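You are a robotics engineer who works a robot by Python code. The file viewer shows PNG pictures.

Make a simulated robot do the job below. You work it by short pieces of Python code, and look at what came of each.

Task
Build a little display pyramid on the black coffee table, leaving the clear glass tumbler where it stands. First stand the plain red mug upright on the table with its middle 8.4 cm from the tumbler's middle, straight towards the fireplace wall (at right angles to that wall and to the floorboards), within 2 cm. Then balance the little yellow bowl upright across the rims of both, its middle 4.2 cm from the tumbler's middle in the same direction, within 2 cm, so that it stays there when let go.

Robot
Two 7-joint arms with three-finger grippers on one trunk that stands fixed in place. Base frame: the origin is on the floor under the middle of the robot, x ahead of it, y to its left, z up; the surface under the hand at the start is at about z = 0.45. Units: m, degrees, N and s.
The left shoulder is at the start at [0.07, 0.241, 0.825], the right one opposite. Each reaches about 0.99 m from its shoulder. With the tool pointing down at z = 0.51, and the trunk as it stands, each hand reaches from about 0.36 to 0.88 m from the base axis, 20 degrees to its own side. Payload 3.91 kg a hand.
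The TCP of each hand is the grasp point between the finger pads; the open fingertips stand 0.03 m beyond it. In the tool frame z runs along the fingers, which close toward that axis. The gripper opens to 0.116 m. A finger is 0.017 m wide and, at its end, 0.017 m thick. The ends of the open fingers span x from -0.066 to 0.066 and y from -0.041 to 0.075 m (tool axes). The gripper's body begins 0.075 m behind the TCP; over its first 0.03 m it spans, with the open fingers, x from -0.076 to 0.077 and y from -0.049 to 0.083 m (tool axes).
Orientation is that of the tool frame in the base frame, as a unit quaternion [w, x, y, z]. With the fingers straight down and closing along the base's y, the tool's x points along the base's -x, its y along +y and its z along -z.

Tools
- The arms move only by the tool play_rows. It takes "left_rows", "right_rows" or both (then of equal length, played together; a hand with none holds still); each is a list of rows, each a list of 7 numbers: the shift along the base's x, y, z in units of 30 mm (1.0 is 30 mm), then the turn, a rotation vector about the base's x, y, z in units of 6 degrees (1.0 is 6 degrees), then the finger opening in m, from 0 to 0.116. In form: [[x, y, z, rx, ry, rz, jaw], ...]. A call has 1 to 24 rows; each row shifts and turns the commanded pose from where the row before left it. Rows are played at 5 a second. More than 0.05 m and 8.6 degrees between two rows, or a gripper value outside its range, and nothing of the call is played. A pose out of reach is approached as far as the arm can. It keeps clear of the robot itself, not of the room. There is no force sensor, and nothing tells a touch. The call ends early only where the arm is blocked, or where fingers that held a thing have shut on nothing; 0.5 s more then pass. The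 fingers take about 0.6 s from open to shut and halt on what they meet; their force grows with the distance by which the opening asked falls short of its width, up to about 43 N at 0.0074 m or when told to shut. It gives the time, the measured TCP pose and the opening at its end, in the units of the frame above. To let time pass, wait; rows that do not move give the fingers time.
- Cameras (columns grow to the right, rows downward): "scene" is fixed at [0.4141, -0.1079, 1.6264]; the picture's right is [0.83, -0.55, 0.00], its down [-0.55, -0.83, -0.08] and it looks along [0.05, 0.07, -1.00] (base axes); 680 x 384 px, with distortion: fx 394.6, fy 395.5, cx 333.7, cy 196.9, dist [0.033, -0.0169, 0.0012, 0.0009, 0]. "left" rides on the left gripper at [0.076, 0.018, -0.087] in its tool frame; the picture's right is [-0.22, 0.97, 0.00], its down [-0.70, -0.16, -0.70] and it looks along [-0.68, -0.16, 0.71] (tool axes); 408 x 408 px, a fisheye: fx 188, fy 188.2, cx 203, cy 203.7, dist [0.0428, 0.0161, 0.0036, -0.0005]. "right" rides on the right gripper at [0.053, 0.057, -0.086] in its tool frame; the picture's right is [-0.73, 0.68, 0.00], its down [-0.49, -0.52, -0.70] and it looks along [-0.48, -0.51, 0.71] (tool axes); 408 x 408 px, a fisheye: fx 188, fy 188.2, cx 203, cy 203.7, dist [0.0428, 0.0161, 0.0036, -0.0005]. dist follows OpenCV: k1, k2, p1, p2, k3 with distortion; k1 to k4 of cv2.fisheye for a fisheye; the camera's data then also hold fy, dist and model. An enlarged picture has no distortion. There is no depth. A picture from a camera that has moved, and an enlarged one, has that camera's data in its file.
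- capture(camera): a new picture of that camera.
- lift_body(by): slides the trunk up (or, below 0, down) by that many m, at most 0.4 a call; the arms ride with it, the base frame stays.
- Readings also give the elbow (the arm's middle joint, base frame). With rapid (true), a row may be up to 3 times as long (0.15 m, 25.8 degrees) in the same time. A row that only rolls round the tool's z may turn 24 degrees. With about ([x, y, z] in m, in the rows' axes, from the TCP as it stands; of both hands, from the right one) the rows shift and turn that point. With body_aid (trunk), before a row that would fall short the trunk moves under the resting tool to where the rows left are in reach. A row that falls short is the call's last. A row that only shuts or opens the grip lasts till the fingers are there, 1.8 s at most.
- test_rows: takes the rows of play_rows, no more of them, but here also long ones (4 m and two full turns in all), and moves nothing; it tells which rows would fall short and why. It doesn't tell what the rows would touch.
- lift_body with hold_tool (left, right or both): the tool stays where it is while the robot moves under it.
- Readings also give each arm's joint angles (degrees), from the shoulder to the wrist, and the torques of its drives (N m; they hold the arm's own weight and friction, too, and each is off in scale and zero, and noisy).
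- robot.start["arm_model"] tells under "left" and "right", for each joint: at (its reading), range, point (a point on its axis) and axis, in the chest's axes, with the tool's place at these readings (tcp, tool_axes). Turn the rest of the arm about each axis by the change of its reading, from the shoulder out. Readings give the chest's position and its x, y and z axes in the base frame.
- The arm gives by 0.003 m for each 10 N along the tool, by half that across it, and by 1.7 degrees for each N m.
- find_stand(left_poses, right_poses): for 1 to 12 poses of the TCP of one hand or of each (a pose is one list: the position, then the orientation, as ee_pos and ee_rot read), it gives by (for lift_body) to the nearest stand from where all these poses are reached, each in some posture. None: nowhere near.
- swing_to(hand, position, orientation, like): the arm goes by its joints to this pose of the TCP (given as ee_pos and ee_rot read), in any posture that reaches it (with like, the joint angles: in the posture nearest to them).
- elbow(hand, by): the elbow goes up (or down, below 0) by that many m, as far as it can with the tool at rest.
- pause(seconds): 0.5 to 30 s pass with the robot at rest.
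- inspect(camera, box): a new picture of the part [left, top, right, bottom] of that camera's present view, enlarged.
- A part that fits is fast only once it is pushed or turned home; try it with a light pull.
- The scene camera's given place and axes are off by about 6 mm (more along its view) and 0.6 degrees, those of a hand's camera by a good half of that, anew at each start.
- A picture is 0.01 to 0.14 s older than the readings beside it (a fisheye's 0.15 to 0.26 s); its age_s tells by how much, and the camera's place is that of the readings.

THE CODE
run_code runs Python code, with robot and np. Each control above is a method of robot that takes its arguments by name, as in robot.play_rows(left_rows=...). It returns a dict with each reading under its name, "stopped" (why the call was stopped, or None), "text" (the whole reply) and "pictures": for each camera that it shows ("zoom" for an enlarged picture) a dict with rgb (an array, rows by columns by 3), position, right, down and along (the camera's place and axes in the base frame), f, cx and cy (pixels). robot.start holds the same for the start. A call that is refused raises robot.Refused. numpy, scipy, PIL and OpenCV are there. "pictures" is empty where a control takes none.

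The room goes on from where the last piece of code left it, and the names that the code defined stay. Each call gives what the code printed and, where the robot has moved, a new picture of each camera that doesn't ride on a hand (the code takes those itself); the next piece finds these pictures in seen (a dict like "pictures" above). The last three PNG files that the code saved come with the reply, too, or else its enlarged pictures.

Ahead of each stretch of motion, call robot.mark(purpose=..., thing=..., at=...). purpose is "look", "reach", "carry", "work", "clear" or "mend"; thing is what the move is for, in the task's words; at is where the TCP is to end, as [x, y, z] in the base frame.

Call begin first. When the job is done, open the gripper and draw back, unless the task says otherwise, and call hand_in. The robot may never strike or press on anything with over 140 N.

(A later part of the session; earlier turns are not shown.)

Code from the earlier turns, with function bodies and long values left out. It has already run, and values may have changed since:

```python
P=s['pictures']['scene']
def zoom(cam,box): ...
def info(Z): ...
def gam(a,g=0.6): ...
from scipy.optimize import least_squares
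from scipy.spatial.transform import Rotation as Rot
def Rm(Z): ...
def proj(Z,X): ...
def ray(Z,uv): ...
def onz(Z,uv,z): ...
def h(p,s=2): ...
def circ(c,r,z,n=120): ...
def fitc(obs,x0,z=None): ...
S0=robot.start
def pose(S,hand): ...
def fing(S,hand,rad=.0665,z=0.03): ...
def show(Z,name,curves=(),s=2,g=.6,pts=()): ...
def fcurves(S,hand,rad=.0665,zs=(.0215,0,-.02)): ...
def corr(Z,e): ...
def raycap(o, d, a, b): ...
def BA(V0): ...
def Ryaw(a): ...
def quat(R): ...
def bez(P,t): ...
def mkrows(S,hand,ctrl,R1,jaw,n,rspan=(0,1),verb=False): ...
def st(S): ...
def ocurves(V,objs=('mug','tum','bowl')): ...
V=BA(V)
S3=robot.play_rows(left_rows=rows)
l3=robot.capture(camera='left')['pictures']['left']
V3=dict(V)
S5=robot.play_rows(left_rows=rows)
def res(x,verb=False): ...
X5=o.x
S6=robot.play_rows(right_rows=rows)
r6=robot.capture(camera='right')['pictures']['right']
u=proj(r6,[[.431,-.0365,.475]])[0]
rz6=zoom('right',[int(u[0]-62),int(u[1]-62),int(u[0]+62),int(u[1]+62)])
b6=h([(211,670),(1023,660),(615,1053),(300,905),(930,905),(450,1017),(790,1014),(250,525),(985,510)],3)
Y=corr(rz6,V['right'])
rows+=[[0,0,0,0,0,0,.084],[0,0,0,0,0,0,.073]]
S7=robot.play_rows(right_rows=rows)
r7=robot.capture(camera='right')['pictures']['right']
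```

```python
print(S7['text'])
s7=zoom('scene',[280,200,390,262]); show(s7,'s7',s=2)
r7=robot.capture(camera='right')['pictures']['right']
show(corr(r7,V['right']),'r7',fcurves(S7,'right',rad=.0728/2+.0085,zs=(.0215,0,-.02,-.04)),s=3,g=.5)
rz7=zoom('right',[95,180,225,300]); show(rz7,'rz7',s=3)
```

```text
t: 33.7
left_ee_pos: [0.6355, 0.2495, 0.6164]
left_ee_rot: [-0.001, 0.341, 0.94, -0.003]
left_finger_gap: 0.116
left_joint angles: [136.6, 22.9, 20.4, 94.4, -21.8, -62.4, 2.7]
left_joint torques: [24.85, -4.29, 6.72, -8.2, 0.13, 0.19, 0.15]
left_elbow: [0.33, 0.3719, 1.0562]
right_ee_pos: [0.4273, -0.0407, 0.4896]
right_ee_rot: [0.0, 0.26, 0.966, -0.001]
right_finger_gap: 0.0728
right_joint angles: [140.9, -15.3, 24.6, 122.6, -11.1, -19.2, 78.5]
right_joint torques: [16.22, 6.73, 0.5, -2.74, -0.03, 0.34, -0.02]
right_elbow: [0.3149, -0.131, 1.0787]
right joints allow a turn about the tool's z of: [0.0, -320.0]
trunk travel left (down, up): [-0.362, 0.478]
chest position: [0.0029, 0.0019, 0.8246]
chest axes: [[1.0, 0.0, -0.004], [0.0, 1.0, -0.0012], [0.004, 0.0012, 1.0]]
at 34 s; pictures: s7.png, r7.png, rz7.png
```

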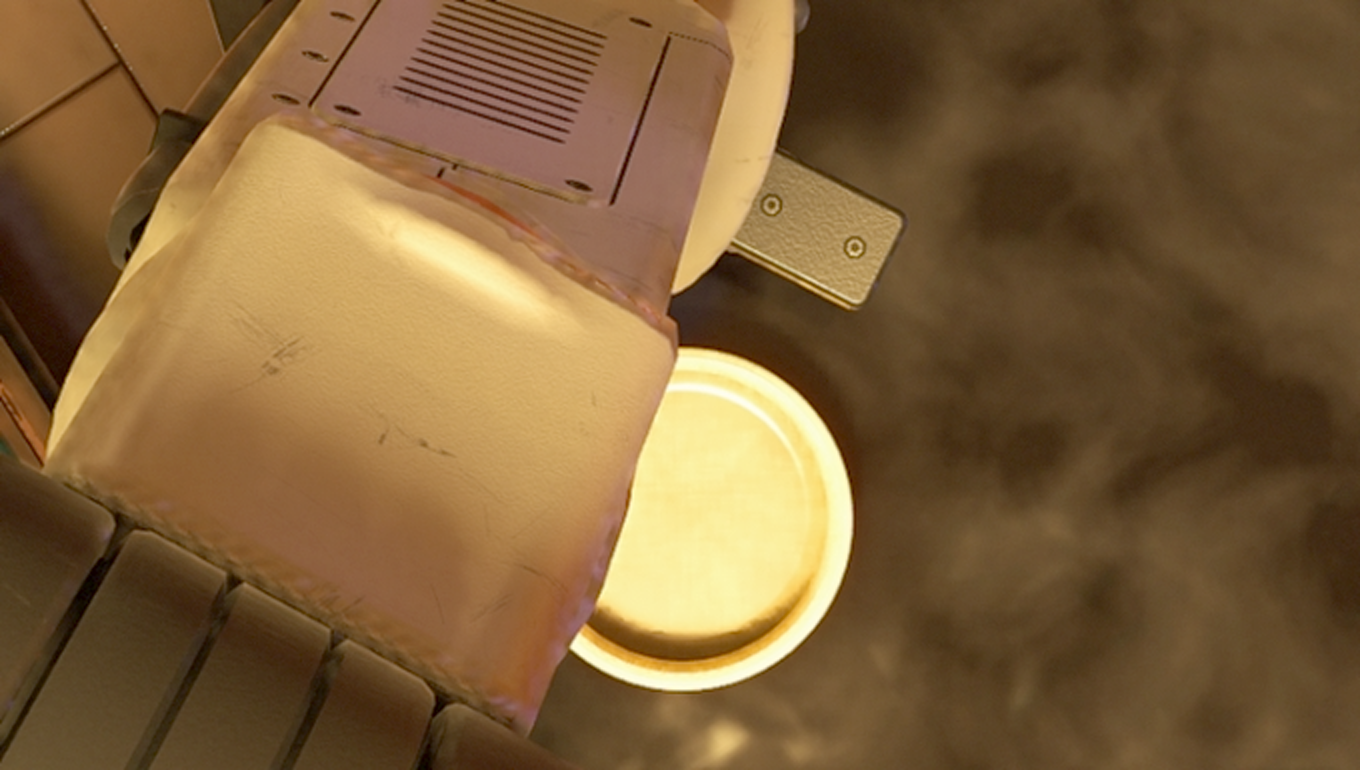

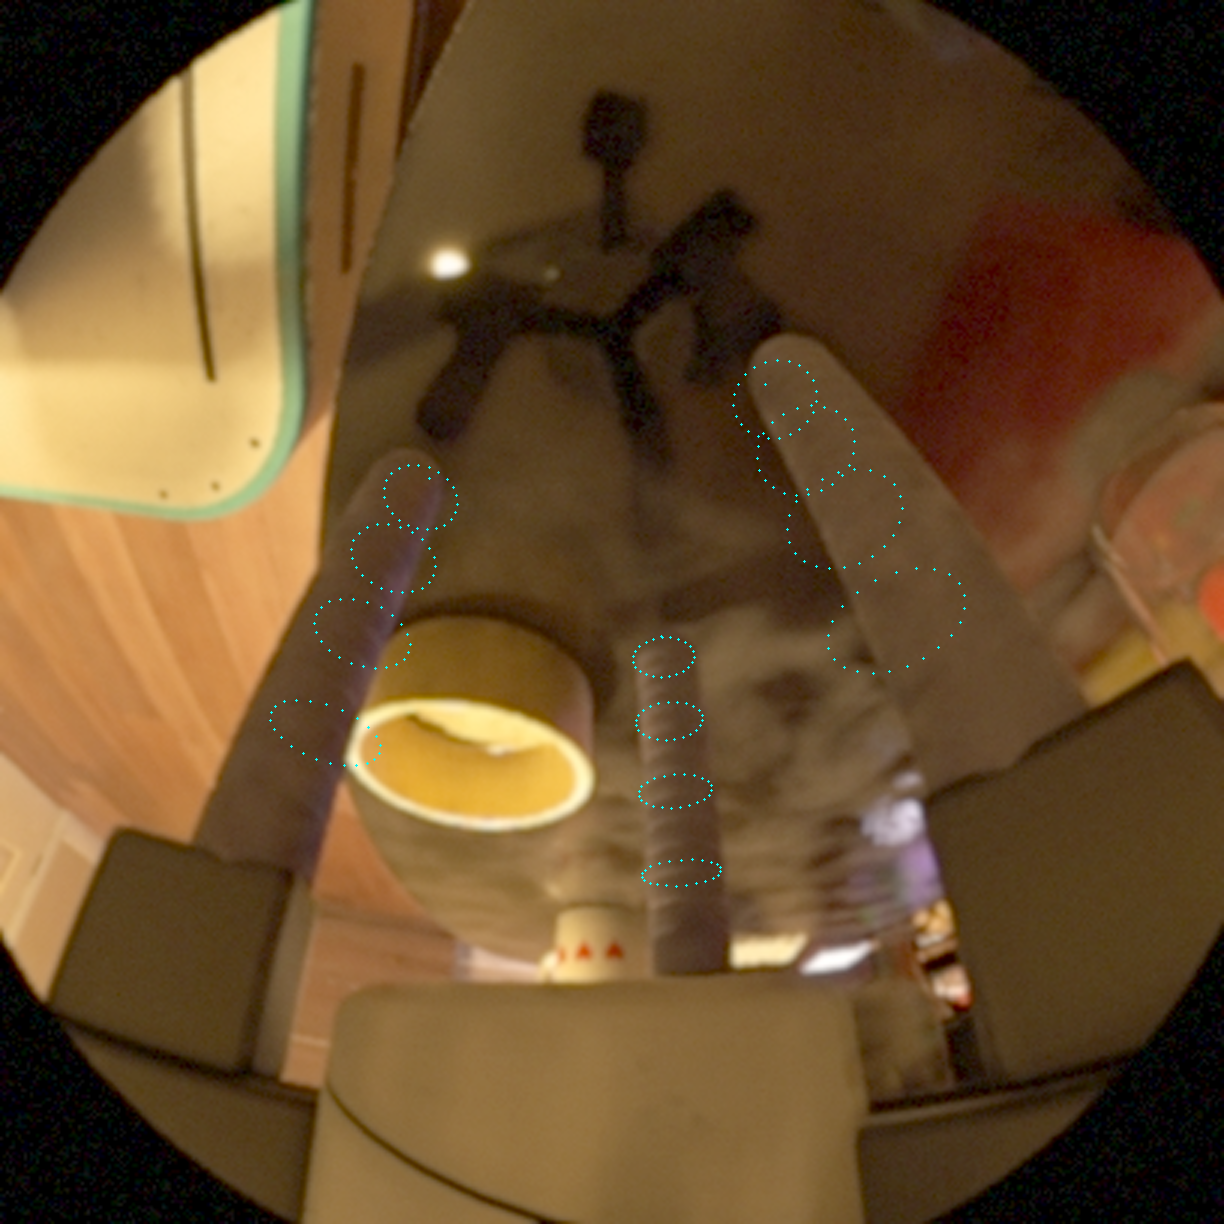

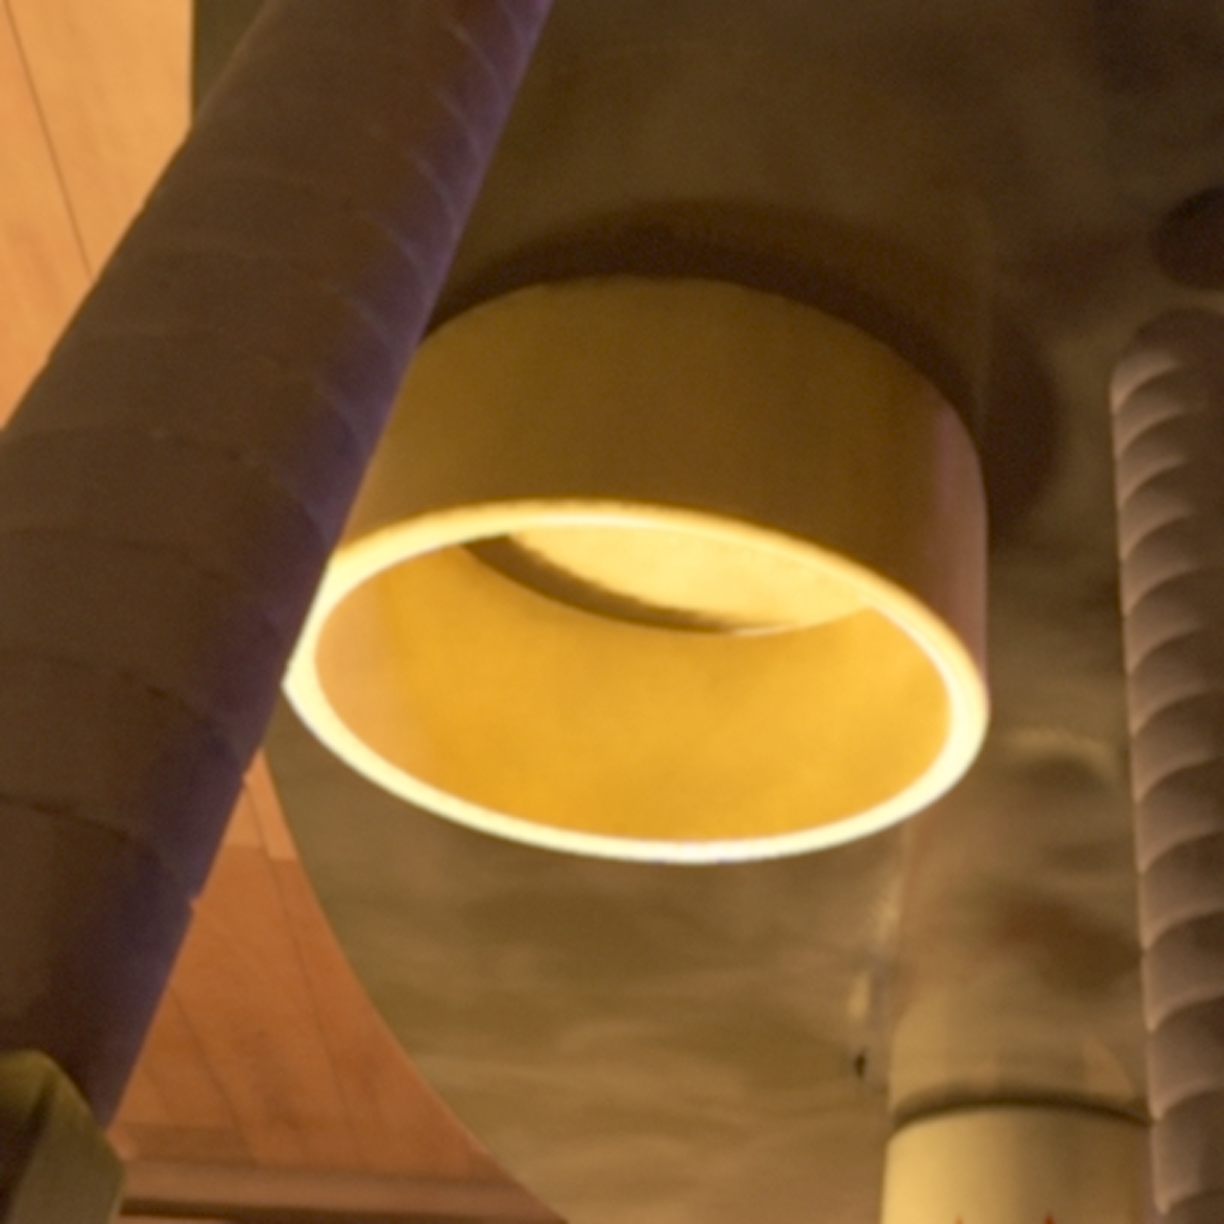

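```python
b7s=h([(854,520),(685,693),(685,348),(804,399),(804,641),(572,650)])
b7r=h([(283,683),(990,715),(690,866),(600,503),(400,800),(900,823),(420,515),(850,565),(540,850)],3)
print('scene',fitc([(corr(s7,V['scene']),b7s)],[.39,-.13,.04],z=.486),'right',fitc([(corr(rz7,V['right']),b7r)],[.39,-.13,.04],z=.486))
print('both',fitc([(corr(s7,V['scene']),b7s),(corr(rz7,V['right']),b7r)],[.39,-.13,.04,.486]))
print('edge',onz(corr(P,V['scene']),h([(590,390),(612,455),(640,520),(670,575),(780,700)]),.452).round(3))
print('edge',onz(corr(rz7,V['right']),h([(192,60),(270,780),(330,930),(440,1100)],3),.452).round(3))
for S in (S5,S6): print([x for x in S['text'].split('\n') if 'allow' in x or 'elbow' in x or 'chest' in x])
def fitrad(cam,Z,S,i,uv):
    Y=corr(Z,V[cam]); d=ray(Y,uv); p,R=pose(S,cam); a=np.radians([90,210,330][i])
    f=lambda x:raycap(Y['position'],d,p+R@[x[0],x[1],.0211],p+R@[x[0],x[1],-.09])[0]-.0083
    o=least_squares(f,[.048*np.cos(a),.048*np.sin(a)]); return np.hypot(*o.x).round(4),np.degrees(np.arctan2(o.x[1],o.x[0])).round(1),np.abs(o.fun).max().round(4)
print('r7',fitrad('right',r7,S7,0,h([(750,380),(788,334),(830,352),(900,445),(1000,577),(1080,695),(790,470),(850,600),(920,770)],3)))
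print('l3',fitrad('left',l3,S3,2,h([(448,342),(415,355),(350,435),(270,545),(200,660),(487,375),(440,510),(390,640),(352,760)],3)))
AM=S0['arm_model']
def fk(hand,q,S):
    m=AM[hand]; R=np.eye(3); t=np.zeros(3); pts=[];axs=[]
    for i in range(7):
        a=np.array(m['axis'][i]);a/=np.linalg.norm(a); c=np.array(m['point'][i]); pts.append(R@c+t); axs.append(R@a)
        Ri=Rot.from_rotvec(a*np.radians(q[i]-m['at'][i])).as_matrix(); t=t+R@(c-Ri@c); R=R@Ri
    C=np.array(S['chest axes']).T; c0=np.array(S['chest position'])
    p=C@(R@m['tcp']+t)+c0; pts=np.array(pts)@C.T+c0; axs=np.array(axs)@C.T
    J=np.r_[np.cross(axs,p-pts).T,axs.T*.3]
    return p,C@R@np.array(m['tool_axes']).T,J,pts
for S in(S5,S6,S7):
    p,R,J,pts=fk('right',S['right_joint angles'],S); print(p.round(4),S['right_ee_pos'],np.linalg.svd(J)[1].round(3))
```

```text
scene (array([ 0.4013, -0.1303,  0.0397]), np.float64(0.0002)) right (array([ 0.4   , -0.1291,  0.0397]), np.float64(0.0011))
both (array([ 0.4005, -0.1299,  0.04  ,  0.4856]), np.float64(0.0011))
edge [[ 0.375  0.053  0.452]
 [ 0.35  -0.047  0.452]
 [ 0.334 -0.15   0.452]
 [ 0.329 -0.24   0.452]
 [ 0.367 -0.473  0.452]]
edge [[ 0.348 -0.073  0.452]
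 [ 0.337 -0.23   0.452]
 [ 0.34  -0.294  0.452]
 [ 0.357 -0.399  0.452]]
['left_elbow: [0.3296, 0.3762, 1.0553]', 'right_elbow: [0.2487, -0.2364, 1.1514]', "left joints allow a turn about the tool's z of: [210.0, -210.0]", 'chest position: [0.003, 0.0014, 0.8241]', 'chest axes: [[1.0, 0.0, -0.0042], [0.0, 1.0, -0.0005], [0.0042, 0.0005, 1.0]]']
['left_elbow: [0.3296, 0.3762, 1.0553]', 'right_elbow: [0.2652, -0.1328, 1.1217]', "right joints allow a turn about the tool's z of: [0.0, -320.0]", 'chest position: [0.0028, 0.0019, 0.8241]', 'chest axes: [[1.0, 0.0, -0.0039], [0.0, 1.0, -0.0011], [0.0039, 0.0011, 1.0]]']
r7 (np.float64(0.0498), np.float64(88.2), np.float64(0.001))
l3 (np.float64(0.0469), np.float64(-29.3), np.float64(0.0002))
[ 0.5806 -0.1994  0.7218] [0.5837, -0.2003, 0.7202] [0.856 0.629 0.497 0.305 0.243 0.127]
[ 0.4281 -0.0359  0.5506] [0.4317, -0.0354, 0.5502] [0.893 0.606 0.496 0.26  0.181 0.134]
[ 0.425  -0.0385  0.4909] [0.4273, -0.0407, 0.4896] [0.908 0.634 0.509 0.256 0.168 0.129]
at 34 s; pictures: none, as the robot has not moved
```

```python
for name,rw in (('cw10',[[0,0,0,0,0,-1,.116]]*4),('ccw',[[0,0,0,0,0,1,.116]]*4),('regrasp',[[0,0,1,0,0,0,.116]]*2+[[-.45,-1.49,0,0,0,0,.116]]*2+[[0,0,-1,0,0,0,.116]]*2)):
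    print(name,robot.test_rows(right_rows=rw)['text'])
```

```text
cw10 every row is in reach
ccw every row is in reach
regrasp every row is in reach
at 34 s; pictures: scene
```

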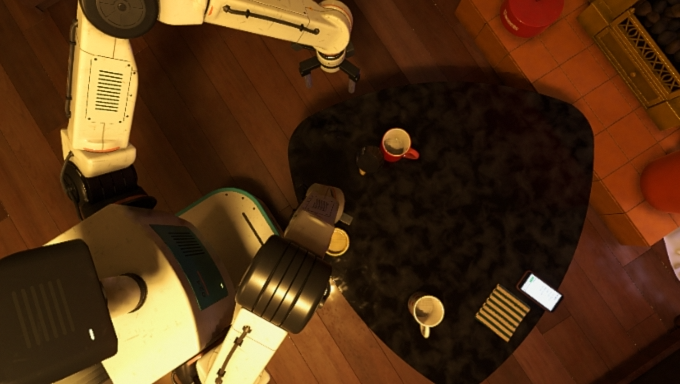

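```python
S8=robot.pause(seconds=.5); st(S8)
r8=robot.capture(camera='right')['pictures']['right']
show(corr(r8,V['right']),'r8',fcurves(S8,'right',rad=.0728/2+.0085,zs=(.0215,0,-.02,-.04))+[circ([.4005,-.13],.04,.486,60)],s=3,g=.5)
```

```text
t 34.2 stopped None
left [0.6355, 0.2495, 0.6164] [-0.001, 0.341, 0.94, -0.003] 0.116 [136.6, 22.9, 20.4, 94.4, -21.8, -62.4, 2.7] [24.97, -4.19, 6.66, -8.1, 0.15, 0.21, 0.27]
right [0.4277, -0.0405, 0.4898] [0.0, 0.26, 0.966, -0.001] 0.0728 [140.9, -15.3, 24.6, 122.5, -11.1, -19.3, 78.5] [15.81, 7.51, 0.63, -2.98, -0.02, 0.18, -0.02]
at 34 s; pictures: scene, r8.png
```

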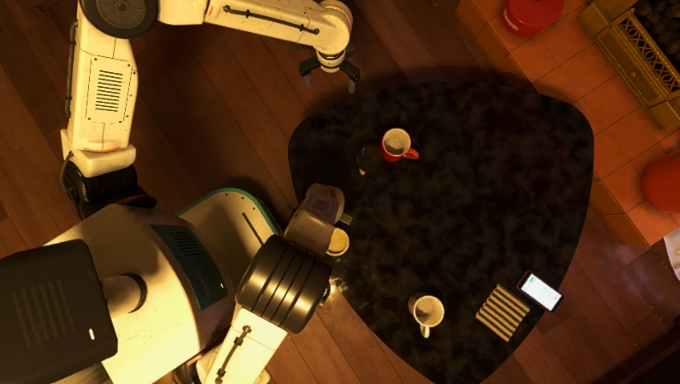

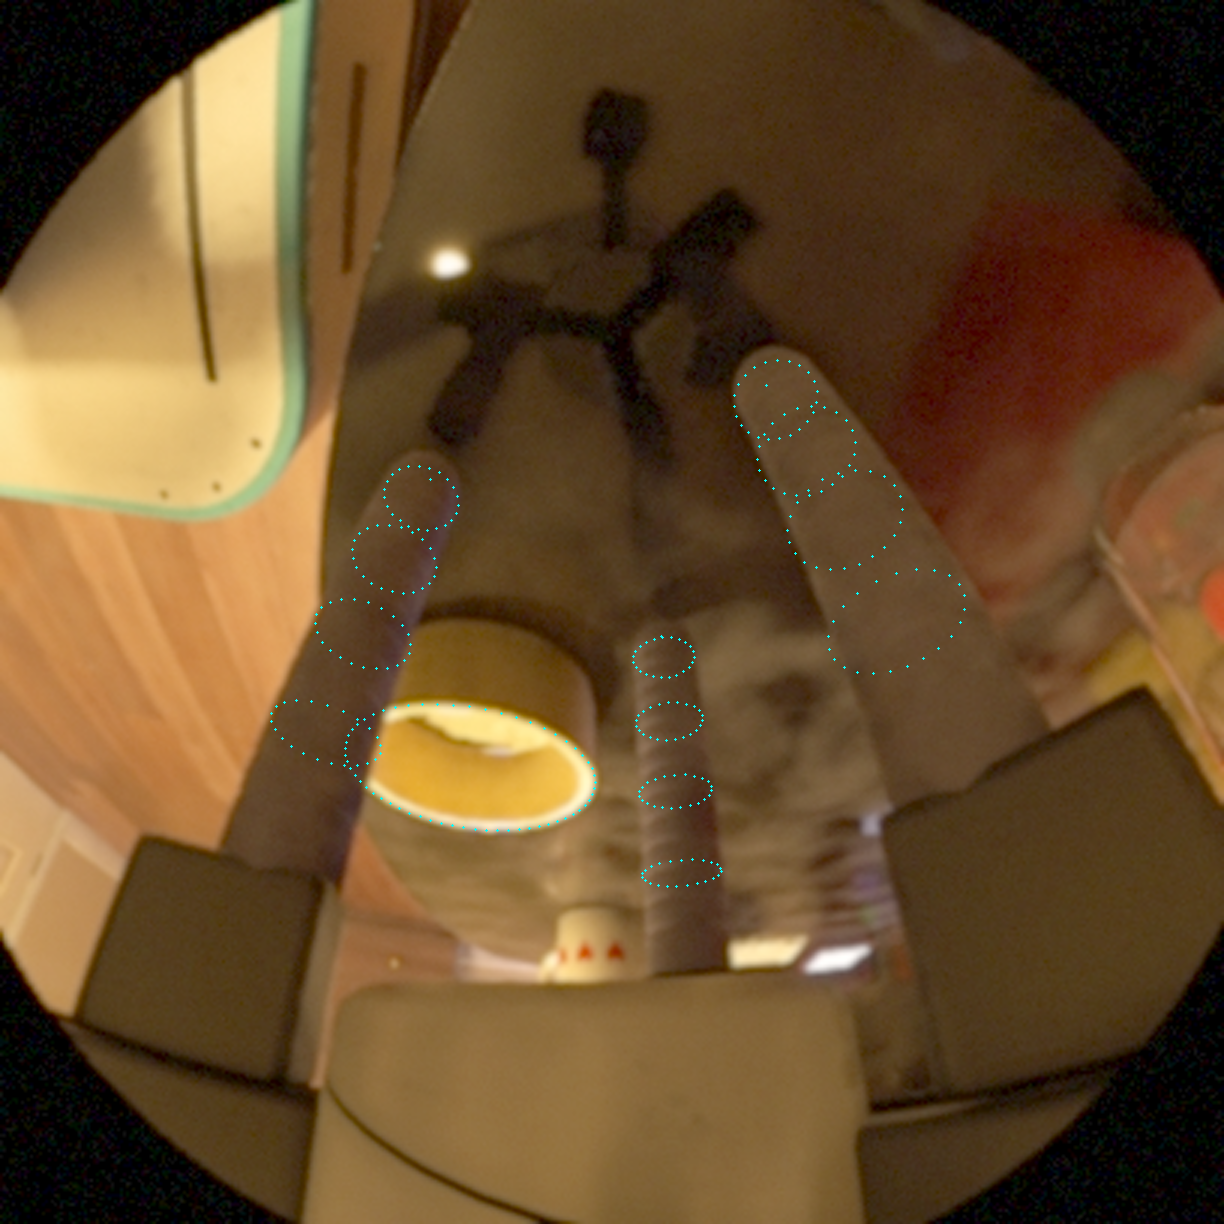

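```python
def ik(hand,q,S,pt,Rt,dz=0):
    q=np.array(q,float); S=dict(S); S['chest position']=np.array(S['chest position'])+[0,0,dz]
    for _ in range(400):
        p,R,J,pts=fk(hand,q,S); e=np.r_[pt-p,.3*Rot.from_matrix(Rt@R.T).as_rotvec()]; n=np.linalg.norm(e)
        if n<1e-6: break
        q+=np.degrees(np.linalg.pinv(J)@(e*min(1,.004/n)))
    return q.round(1),pts[3].round(3)
print('check',ik('right',S6['right_joint angles'],S6,np.array([.425,-.0385,.491]),Ryaw(-30)),S7['right_joint angles'])
for dz in(0,-.06,-.12):
    q=S8['right_joint angles']
    for pt in([.425,-.04,.54],[.398,-.129,.54],[.398,-.129,.49],[.398,-.129,.56],[.5,-.06,.62],[.648,.01,.585]):
        q,el=ik('right',q,S8,np.array(pt),Ryaw(-30),dz); print(dz,pt,q,el)
```

```text
check (array([142.4, -18.2,  23.3, 122.6,   2. , -18.7,  66.6]), array([ 0.306, -0.111,  1.081])) [140.9, -15.3, 24.6, 122.6, -11.1, -19.2, 78.5]
0 [0.425, -0.04, 0.54] [147.4 -10.9  27.  124.5  -9.  -26.   79.4] [ 0.289 -0.155  1.113]
0 [0.398, -0.129, 0.54] [150.3  -3.7  18.1 135.  -15.8 -19.2  72.2] [ 0.28  -0.205  1.13 ]
0 [0.398, -0.129, 0.49] [142.3  -8.2  15.9 133.  -18.4 -10.7  71. ] [ 0.318 -0.178  1.095]
0 [0.398, -0.129, 0.56] [153.4  -1.8  18.9 135.5 -14.5 -22.8  72.8] [ 0.263 -0.217  1.142]
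0 [0.5, -0.06, 0.62] [150.2  -2.4  25.  114.4  -4.8 -44.7  77.7] [ 0.279 -0.21   1.131]
0 [0.648, 0.01, 0.585] [128.6 -10.2  24.1  78.5   0.1 -60.3  79.4] [ 0.371 -0.16   1.028]
-0.06 [0.425, -0.04, 0.54] [154.8  -5.9  29.6 125.3  -5.5 -35.5  81. ] [ 0.252 -0.185  1.085]
-0.06 [0.398, -0.129, 0.54] [159.2   1.8  20.4 135.9 -12.  -30.6  74.2] [ 0.23 -0.24  1.1 ]
-0.06 [0.398, -0.129, 0.49] [151.8  -2.6  18.6 135.3 -15.6 -21.   72.9] [ 0.272 -0.212  1.076]
-0.06 [0.398, -0.129, 0.56] [162.    3.5  21.  135.8 -10.3 -34.6  74.8] [ 0.213 -0.25   1.108]
-0.06 [0.5, -0.06, 0.62] [156.1   0.4  26.6 113.2  -0.7 -54.   79.3] [ 0.247 -0.227  1.092]
-0.06 [0.648, 0.01, 0.585] [133.7  -8.9  25.7  78.1   3.4 -67.   80.8] [ 0.353 -0.168  0.995]
-0.12 [0.425, -0.04, 0.54] [161.3  -1.4  31.6 124.5  -1.5 -45.8  82.9] [ 0.215 -0.213  1.046]
-0.12 [0.398, -0.129, 0.54] [167.1   7.   22.2 135.   -7.6 -42.9  76.8] [ 0.182 -0.272  1.058]
-0.12 [0.398, -0.129, 0.49] [160.5   3.1  20.8 135.9 -12.1 -32.8  75.4] [ 0.222 -0.248  1.044]
-0.12 [0.398, -0.129, 0.56] [169.6   8.3  22.7 134.3  -5.7 -47.   77.4] [ 0.166 -0.28   1.062]
-0.12 [0.5, -0.06, 0.62] [161.    2.9  28.1 110.6   3.5 -63.8  81.4] [ 0.218 -0.242  1.046]
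-0.12 [0.648, 0.01, 0.585] [138.   -7.7  27.2  76.2   6.9 -74.7  82.7] [ 0.336 -0.174  0.957]
at 34 s; pictures: none, as the robot has not moved
```

```python
robot.mark(purpose='mend',thing='little yellow bowl',at=[.4005,-.13,.49])
p=np.array(S8['right_ee_pos'])
rows=mkrows(S8,'right',[[p[0],p[1],.55],[p[0],p[1],.57],[.41,-.10,.56],[.4015,-.1285,.55]],Ryaw(-30),[.073]*5+[.09,.105]+[.116]*7,14,verb=True)
S9=robot.play_rows(right_rows=rows); st(S9)
r9=robot.capture(camera='right')['pictures']['right']
show(corr(r9,V['right']),'r9',[circ([.4005,-.13],.04,.486,60)],s=2)
print(S9['text'])
```

```text
[[ 0.428 -0.04   0.49 ]
 [ 0.428 -0.041  0.492]
 [ 0.428 -0.041  0.497]
 [ 0.428 -0.041  0.506]
 [ 0.428 -0.041  0.517]
 [ 0.427 -0.043  0.531]
 [ 0.426 -0.048  0.546]
 [ 0.422 -0.06   0.556]
 [ 0.417 -0.075  0.559]
 [ 0.413 -0.09   0.559]
 [ 0.409 -0.103  0.557]
 [ 0.406 -0.114  0.554]
 [ 0.403 -0.122  0.552]
 [ 0.402 -0.127  0.551]
 [ 0.402 -0.128  0.55 ]]
t 37.3 stopped None
left [0.6355, 0.2493, 0.6165] [-0.001, 0.341, 0.94, -0.003] 0.116 [136.6, 22.9, 20.4, 94.4, -21.8, -62.4, 2.7] [24.63, -4.98, 7.08, -8.23, 0.18, 0.21, 0.23]
right [0.4004, -0.1286, 0.5511] [0.001, 0.26, 0.966, 0.0] 0.1157 [152.3, -3.5, 18.6, 135.1, -13.3, -20.9, 71.2] [14.0, 3.21, 0.59, -3.18, -0.1, 0.28, -0.02]
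t: 37.3
left_ee_pos: [0.6355, 0.2493, 0.6165]
left_ee_rot: [-0.001, 0.341, 0.94, -0.003]
left_finger_gap: 0.116
left_joint angles: [136.6, 22.9, 20.4, 94.4, -21.8, -62.4, 2.7]
left_joint torques: [24.63, -4.98, 7.08, -8.23, 0.18, 0.21, 0.23]
left_elbow: [0.3313, 0.374, 1.053]
right_ee_pos: [0.4004, -0.1286, 0.5511]
right_ee_rot: [0.001, 0.26, 0.966, 0.0]
right_finger_gap: 0.1157
right_joint angles: [152.3, -3.5, 18.6, 135.1, -13.3, -20.9, 71.2]
right_joint torques: [14.0, 3.21, 0.59, -3.18, -0.1, 0.28, -0.02]
right_elbow: [0.2676, -0.2083, 1.1365]
right joints allow a turn about the tool's z of: [100.0, -310.0]
trunk travel left (down, up): [-0.362, 0.478]
chest position: [0.0028, 0.0016, 0.8246]
chest axes: [[1.0, 0.0, -0.0038], [0.0, 1.0, -0.0007], [0.0038, 0.0007, 1.0]]
at 37 s; pictures: scene, r9.png
```

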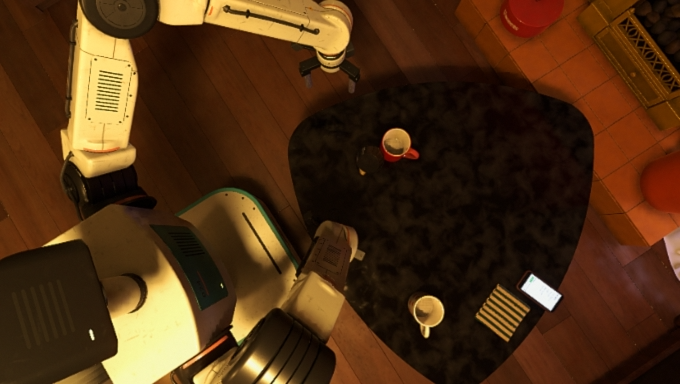

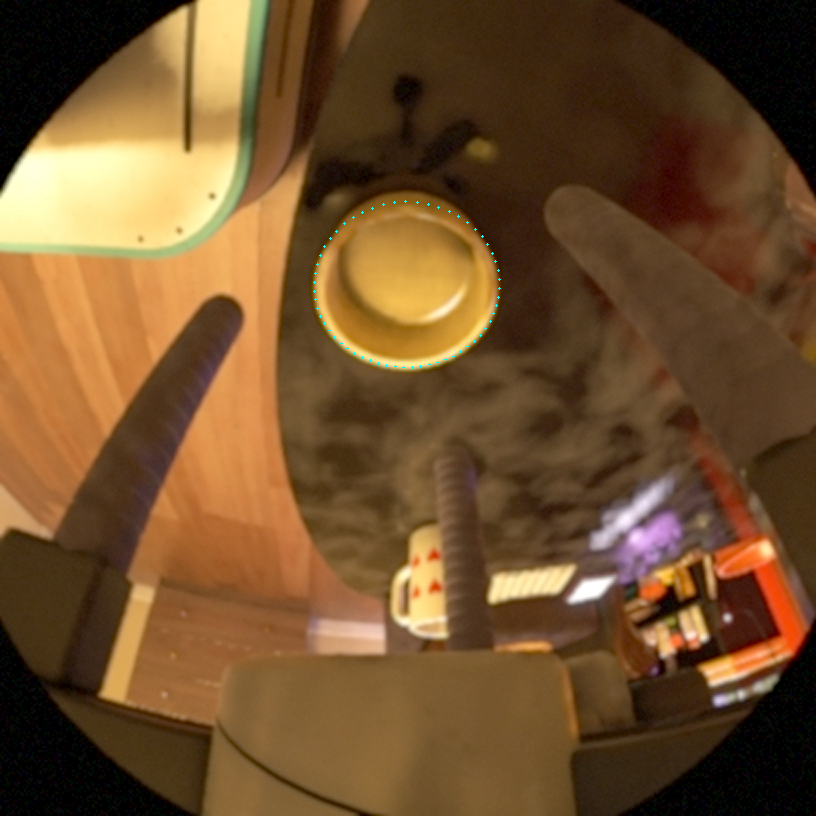

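```python
S10=robot.lift_body(by=-0.061); st(S10); print(S10['chest position'])
r10=robot.capture(camera='right')['pictures']['right']
show(corr(r10,V['right']),'r10',[circ(S10['right_ee_pos'],.04,.486,60)],s=3)
```

```text
t 38.6 stopped None
left [0.6366, 0.2482, 0.5547] [-0.001, 0.341, 0.94, -0.003] 0.1155 [136.5, 23.0, 20.6, 94.3, -21.9, -62.7, 2.9] [24.65, -4.86, 6.95, -8.89, 0.01, 0.2, 0.08]
right [0.3999, -0.1274, 0.4904] [0.001, 0.26, 0.966, 0.0] 0.1157 [152.2, -2.9, 19.0, 135.2, -15.5, -21.4, 73.5] [13.99, 3.19, 0.36, -3.45, -0.19, 0.33, -0.11]
[0.0028, 0.0002, 0.7639]
at 39 s; pictures: scene, r10.png
```

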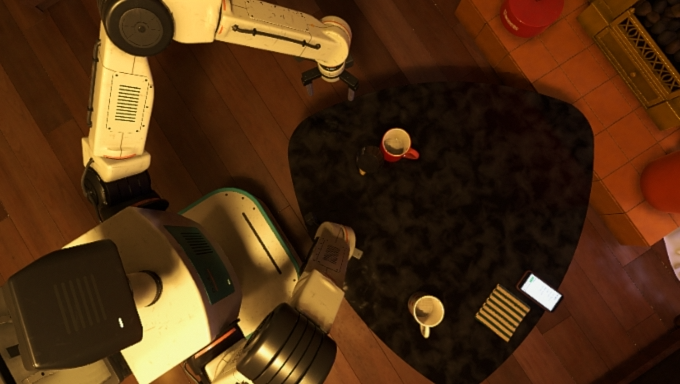

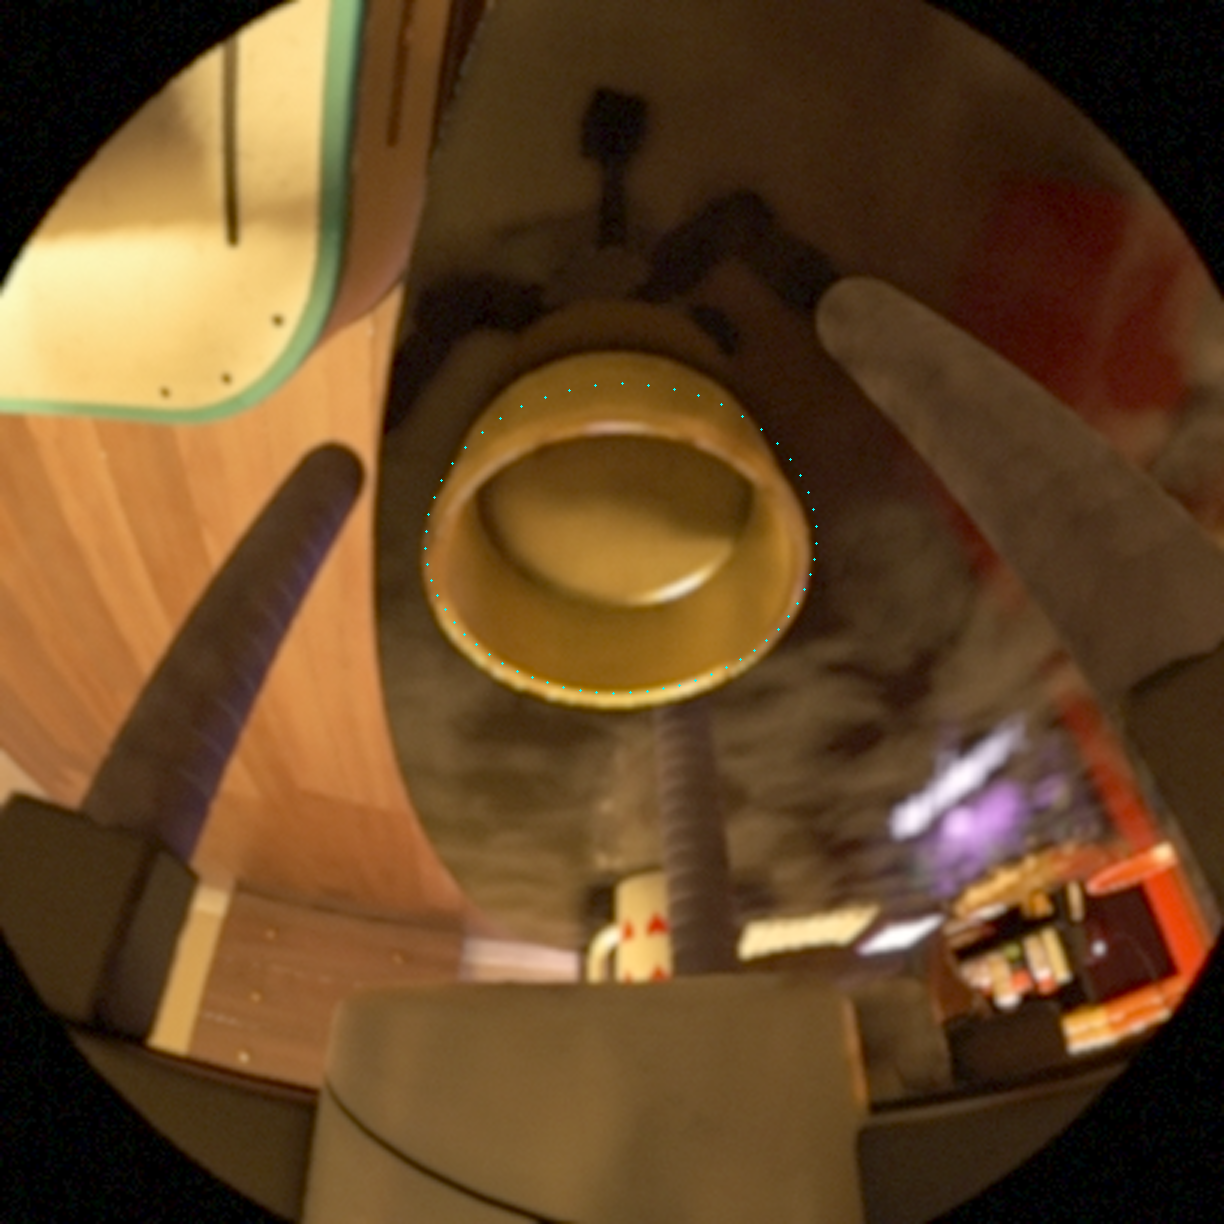

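```python
r10b=robot.capture(camera='right')['pictures']['right']
print(r10['position'],r10b['position'],r10b['age_s'])
b10=h([(423,560),(811,550),(612,711),(470,662),(760,660),(530,697),(690,697),(797,605),(435,615)],3)
for z in(.484,.486,.488): print(z,fitc([(corr(r10,V['right']),b10)],[.4,-.13,.04],z=z))
show(corr(r10b,V['right']),'r10',[circ(S10['right_ee_pos'],.04,.486,60)],s=3,pts=[b10])
```

```text
[ 0.3821 -0.051   0.5773] [ 0.3821 -0.051   0.5773] 0.196
0.484 (array([ 0.4008, -0.136 ,  0.0419]), np.float64(0.0007))
0.486 (array([ 0.4003, -0.1342,  0.041 ]), np.float64(0.0007))
0.488 (array([ 0.3999, -0.1324,  0.04  ]), np.float64(0.0007))
at 39 s; pictures: r10.png
```

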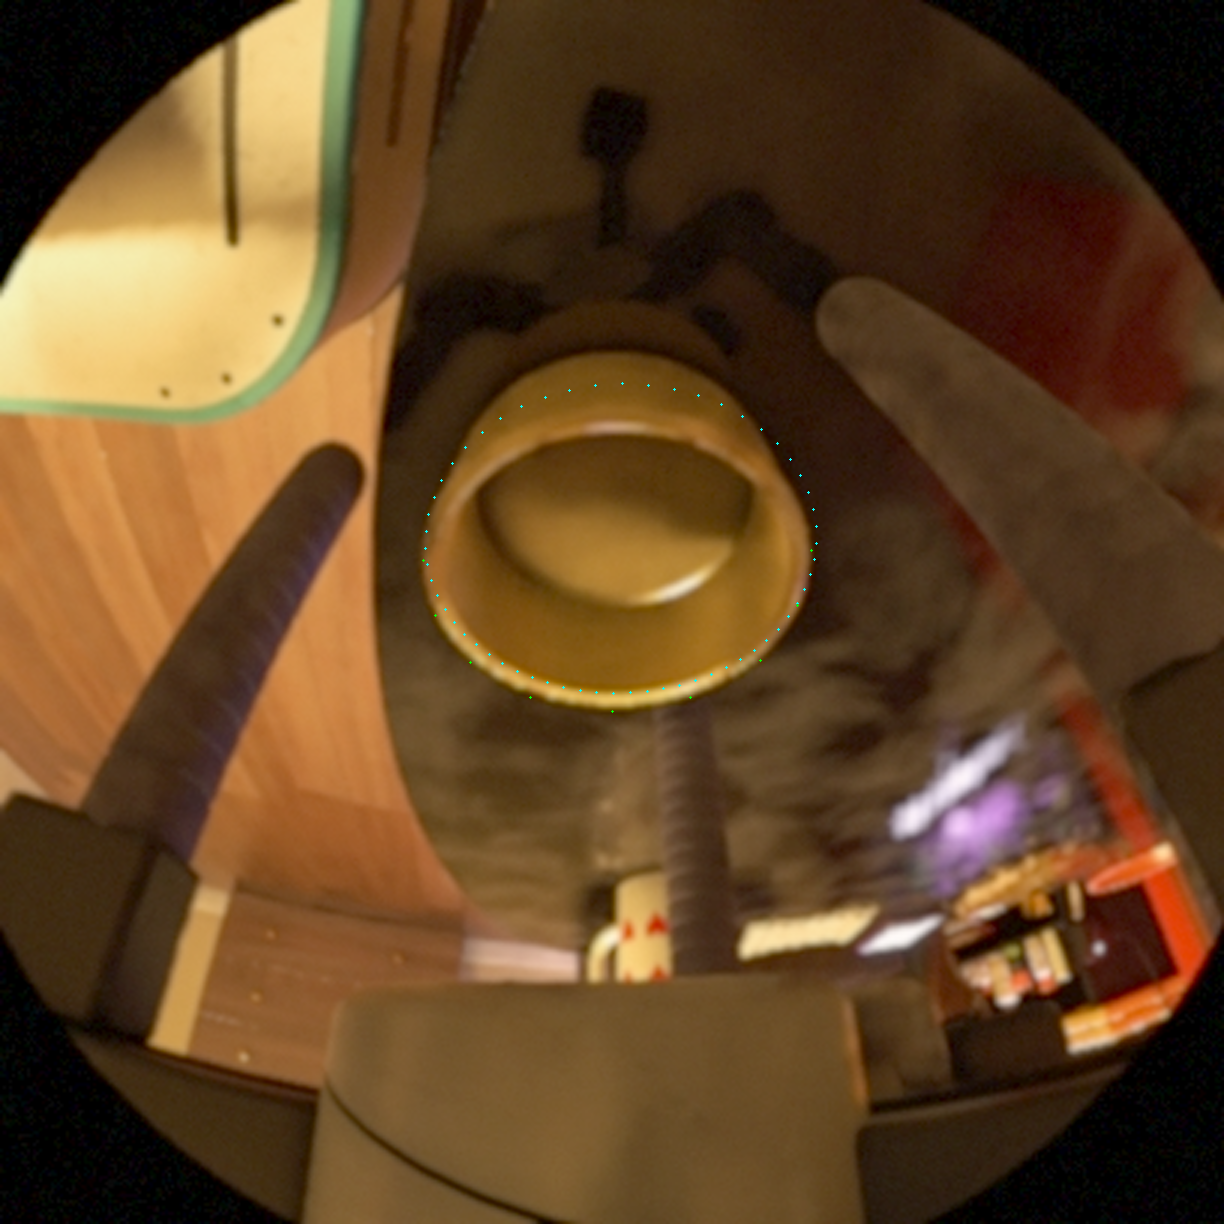

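```python
rows=[[0,-.06,0,0,0,0,.11],[0,-.06,0,0,0,0,.10],[0,0,0,0,0,0,.088],[0,0,0,0,0,0,.081],[0,0,0,0,0,0,.074]]
S11=robot.play_rows(right_rows=rows); st(S11)
r11=robot.capture(camera='right')['pictures']['right']
show(corr(r11,V['right']),'r11',[circ(S11['right_ee_pos'],.04,.486,60)],s=3)
```

```text
t 40.8 stopped None
left [0.6374, 0.2493, 0.5546] [-0.001, 0.341, 0.94, -0.003] 0.1158 [136.5, 23.0, 20.6, 94.3, -21.9, -62.6, 2.9] [25.36, -4.06, 6.86, -8.06, 0.23, 0.16, 0.25]
right [0.4015, -0.1327, 0.4881] [-0.001, 0.259, 0.966, 0.001] 0.0766 [152.1, -2.2, 18.3, 135.4, -15.8, -21.1, 72.8] [14.13, 3.77, 0.53, -3.48, -0.06, 0.16, -0.09]
at 41 s; pictures: scene, r11.png
```

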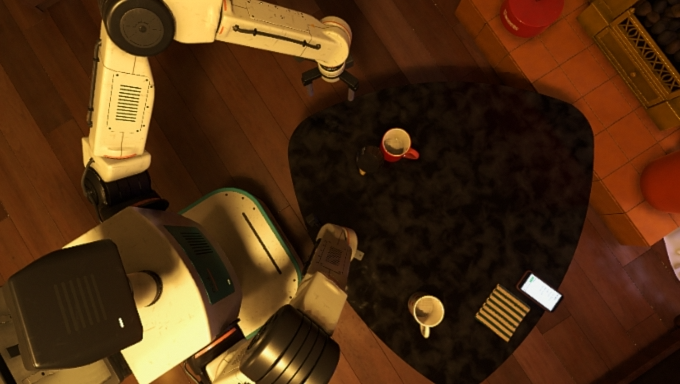

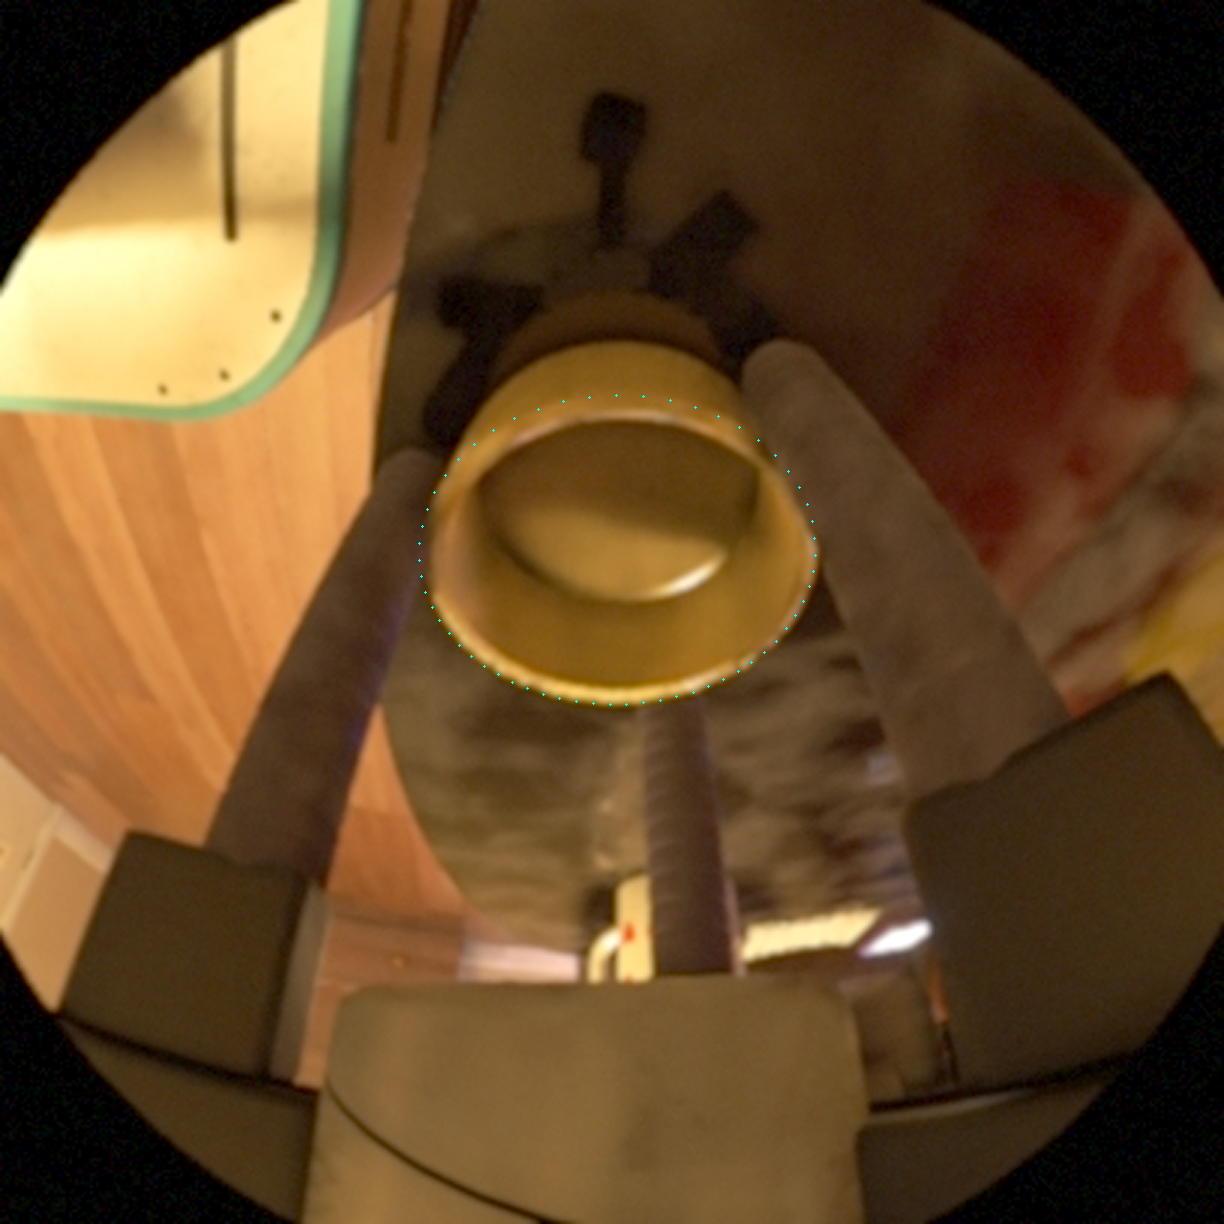

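```python
Rt=lambda a:Rot.from_euler('y',-a,degrees=True).as_matrix()@Ryaw(-30)
p=np.array(S11['right_ee_pos'])
rows=[[0,0,0,0,0,0,.071]]+mkrows(S11,'right',[[p[0],p[1],.64],[.50,-.10,.68],[.644,.01,.68],[.644,.01,.608]],Rt(8),.071,20,rspan=(.3,.95),verb=True)
print(robot.test_rows(right_rows=rows)['text'])
robot.mark(purpose='carry',thing='little yellow bowl',at=[.644,.01,.582])
S12=robot.play_rows(right_rows=rows); st(S12); print([x for x in S12['text'].split('\n') if 'allow' in x])
r12=robot.capture(camera='right')['pictures']['right']
rims=[circ(X5[:2],X5[2],X5[3],60),circ(X5[4:6],X5[6],X5[7],60)]
show(corr(r12,V['right']),'r12',rims,s=3)
l12=robot.capture(camera='left')['pictures']['left']
u=proj(l12,[[.65,.01,.56]])[0]; print(u)
LB=[int(u[0]-50),int(u[1]-40),int(u[0]+50),int(u[1]+40)]
lz12=zoom('left',LB); show(corr(lz12,V['left']),'lz12',rims,s=3)
```

```text
[[ 0.402 -0.133  0.488]
 [ 0.402 -0.133  0.491]
 [ 0.402 -0.133  0.498]
 [ 0.402 -0.132  0.51 ]
 [ 0.404 -0.132  0.527]
 [ 0.408 -0.13   0.547]
 [ 0.416 -0.127  0.57 ]
 [ 0.429 -0.121  0.594]
 [ 0.446 -0.113  0.615]
 [ 0.469 -0.101  0.633]
 [ 0.494 -0.087  0.647]
 [ 0.521 -0.072  0.655]
 [ 0.547 -0.056  0.659]
 [ 0.572 -0.04   0.66 ]
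 [ 0.595 -0.025  0.656]
 [ 0.614 -0.012  0.65 ]
 [ 0.629 -0.001  0.64 ]
 [ 0.639  0.006  0.629]
 [ 0.643  0.009  0.618]
 [ 0.644  0.01   0.611]
 [ 0.644  0.01   0.608]]
every row is in reach
t 45.5 stopped None
left [0.6369, 0.2505, 0.5539] [-0.001, 0.341, 0.94, -0.003] 0.1158 [136.6, 23.1, 20.5, 94.5, -22.1, -62.5, 2.9] [24.44, -4.64, 6.83, -7.9, 0.18, 0.14, 0.17]
right [0.6443, 0.0114, 0.6101] [0.069, 0.257, 0.964, 0.017] 0.0762 [142.2, -10.7, 24.8, 86.6, 0.3, -56.2, 79.6] [21.25, 7.91, 0.84, -9.46, -0.18, 0.35, -0.12]
["right joints allow a turn about the tool's z of: [20.0, -330.0]"]
[116.00078265 295.52985613]
at 45 s; pictures: scene, r12.png, lz12.png
```

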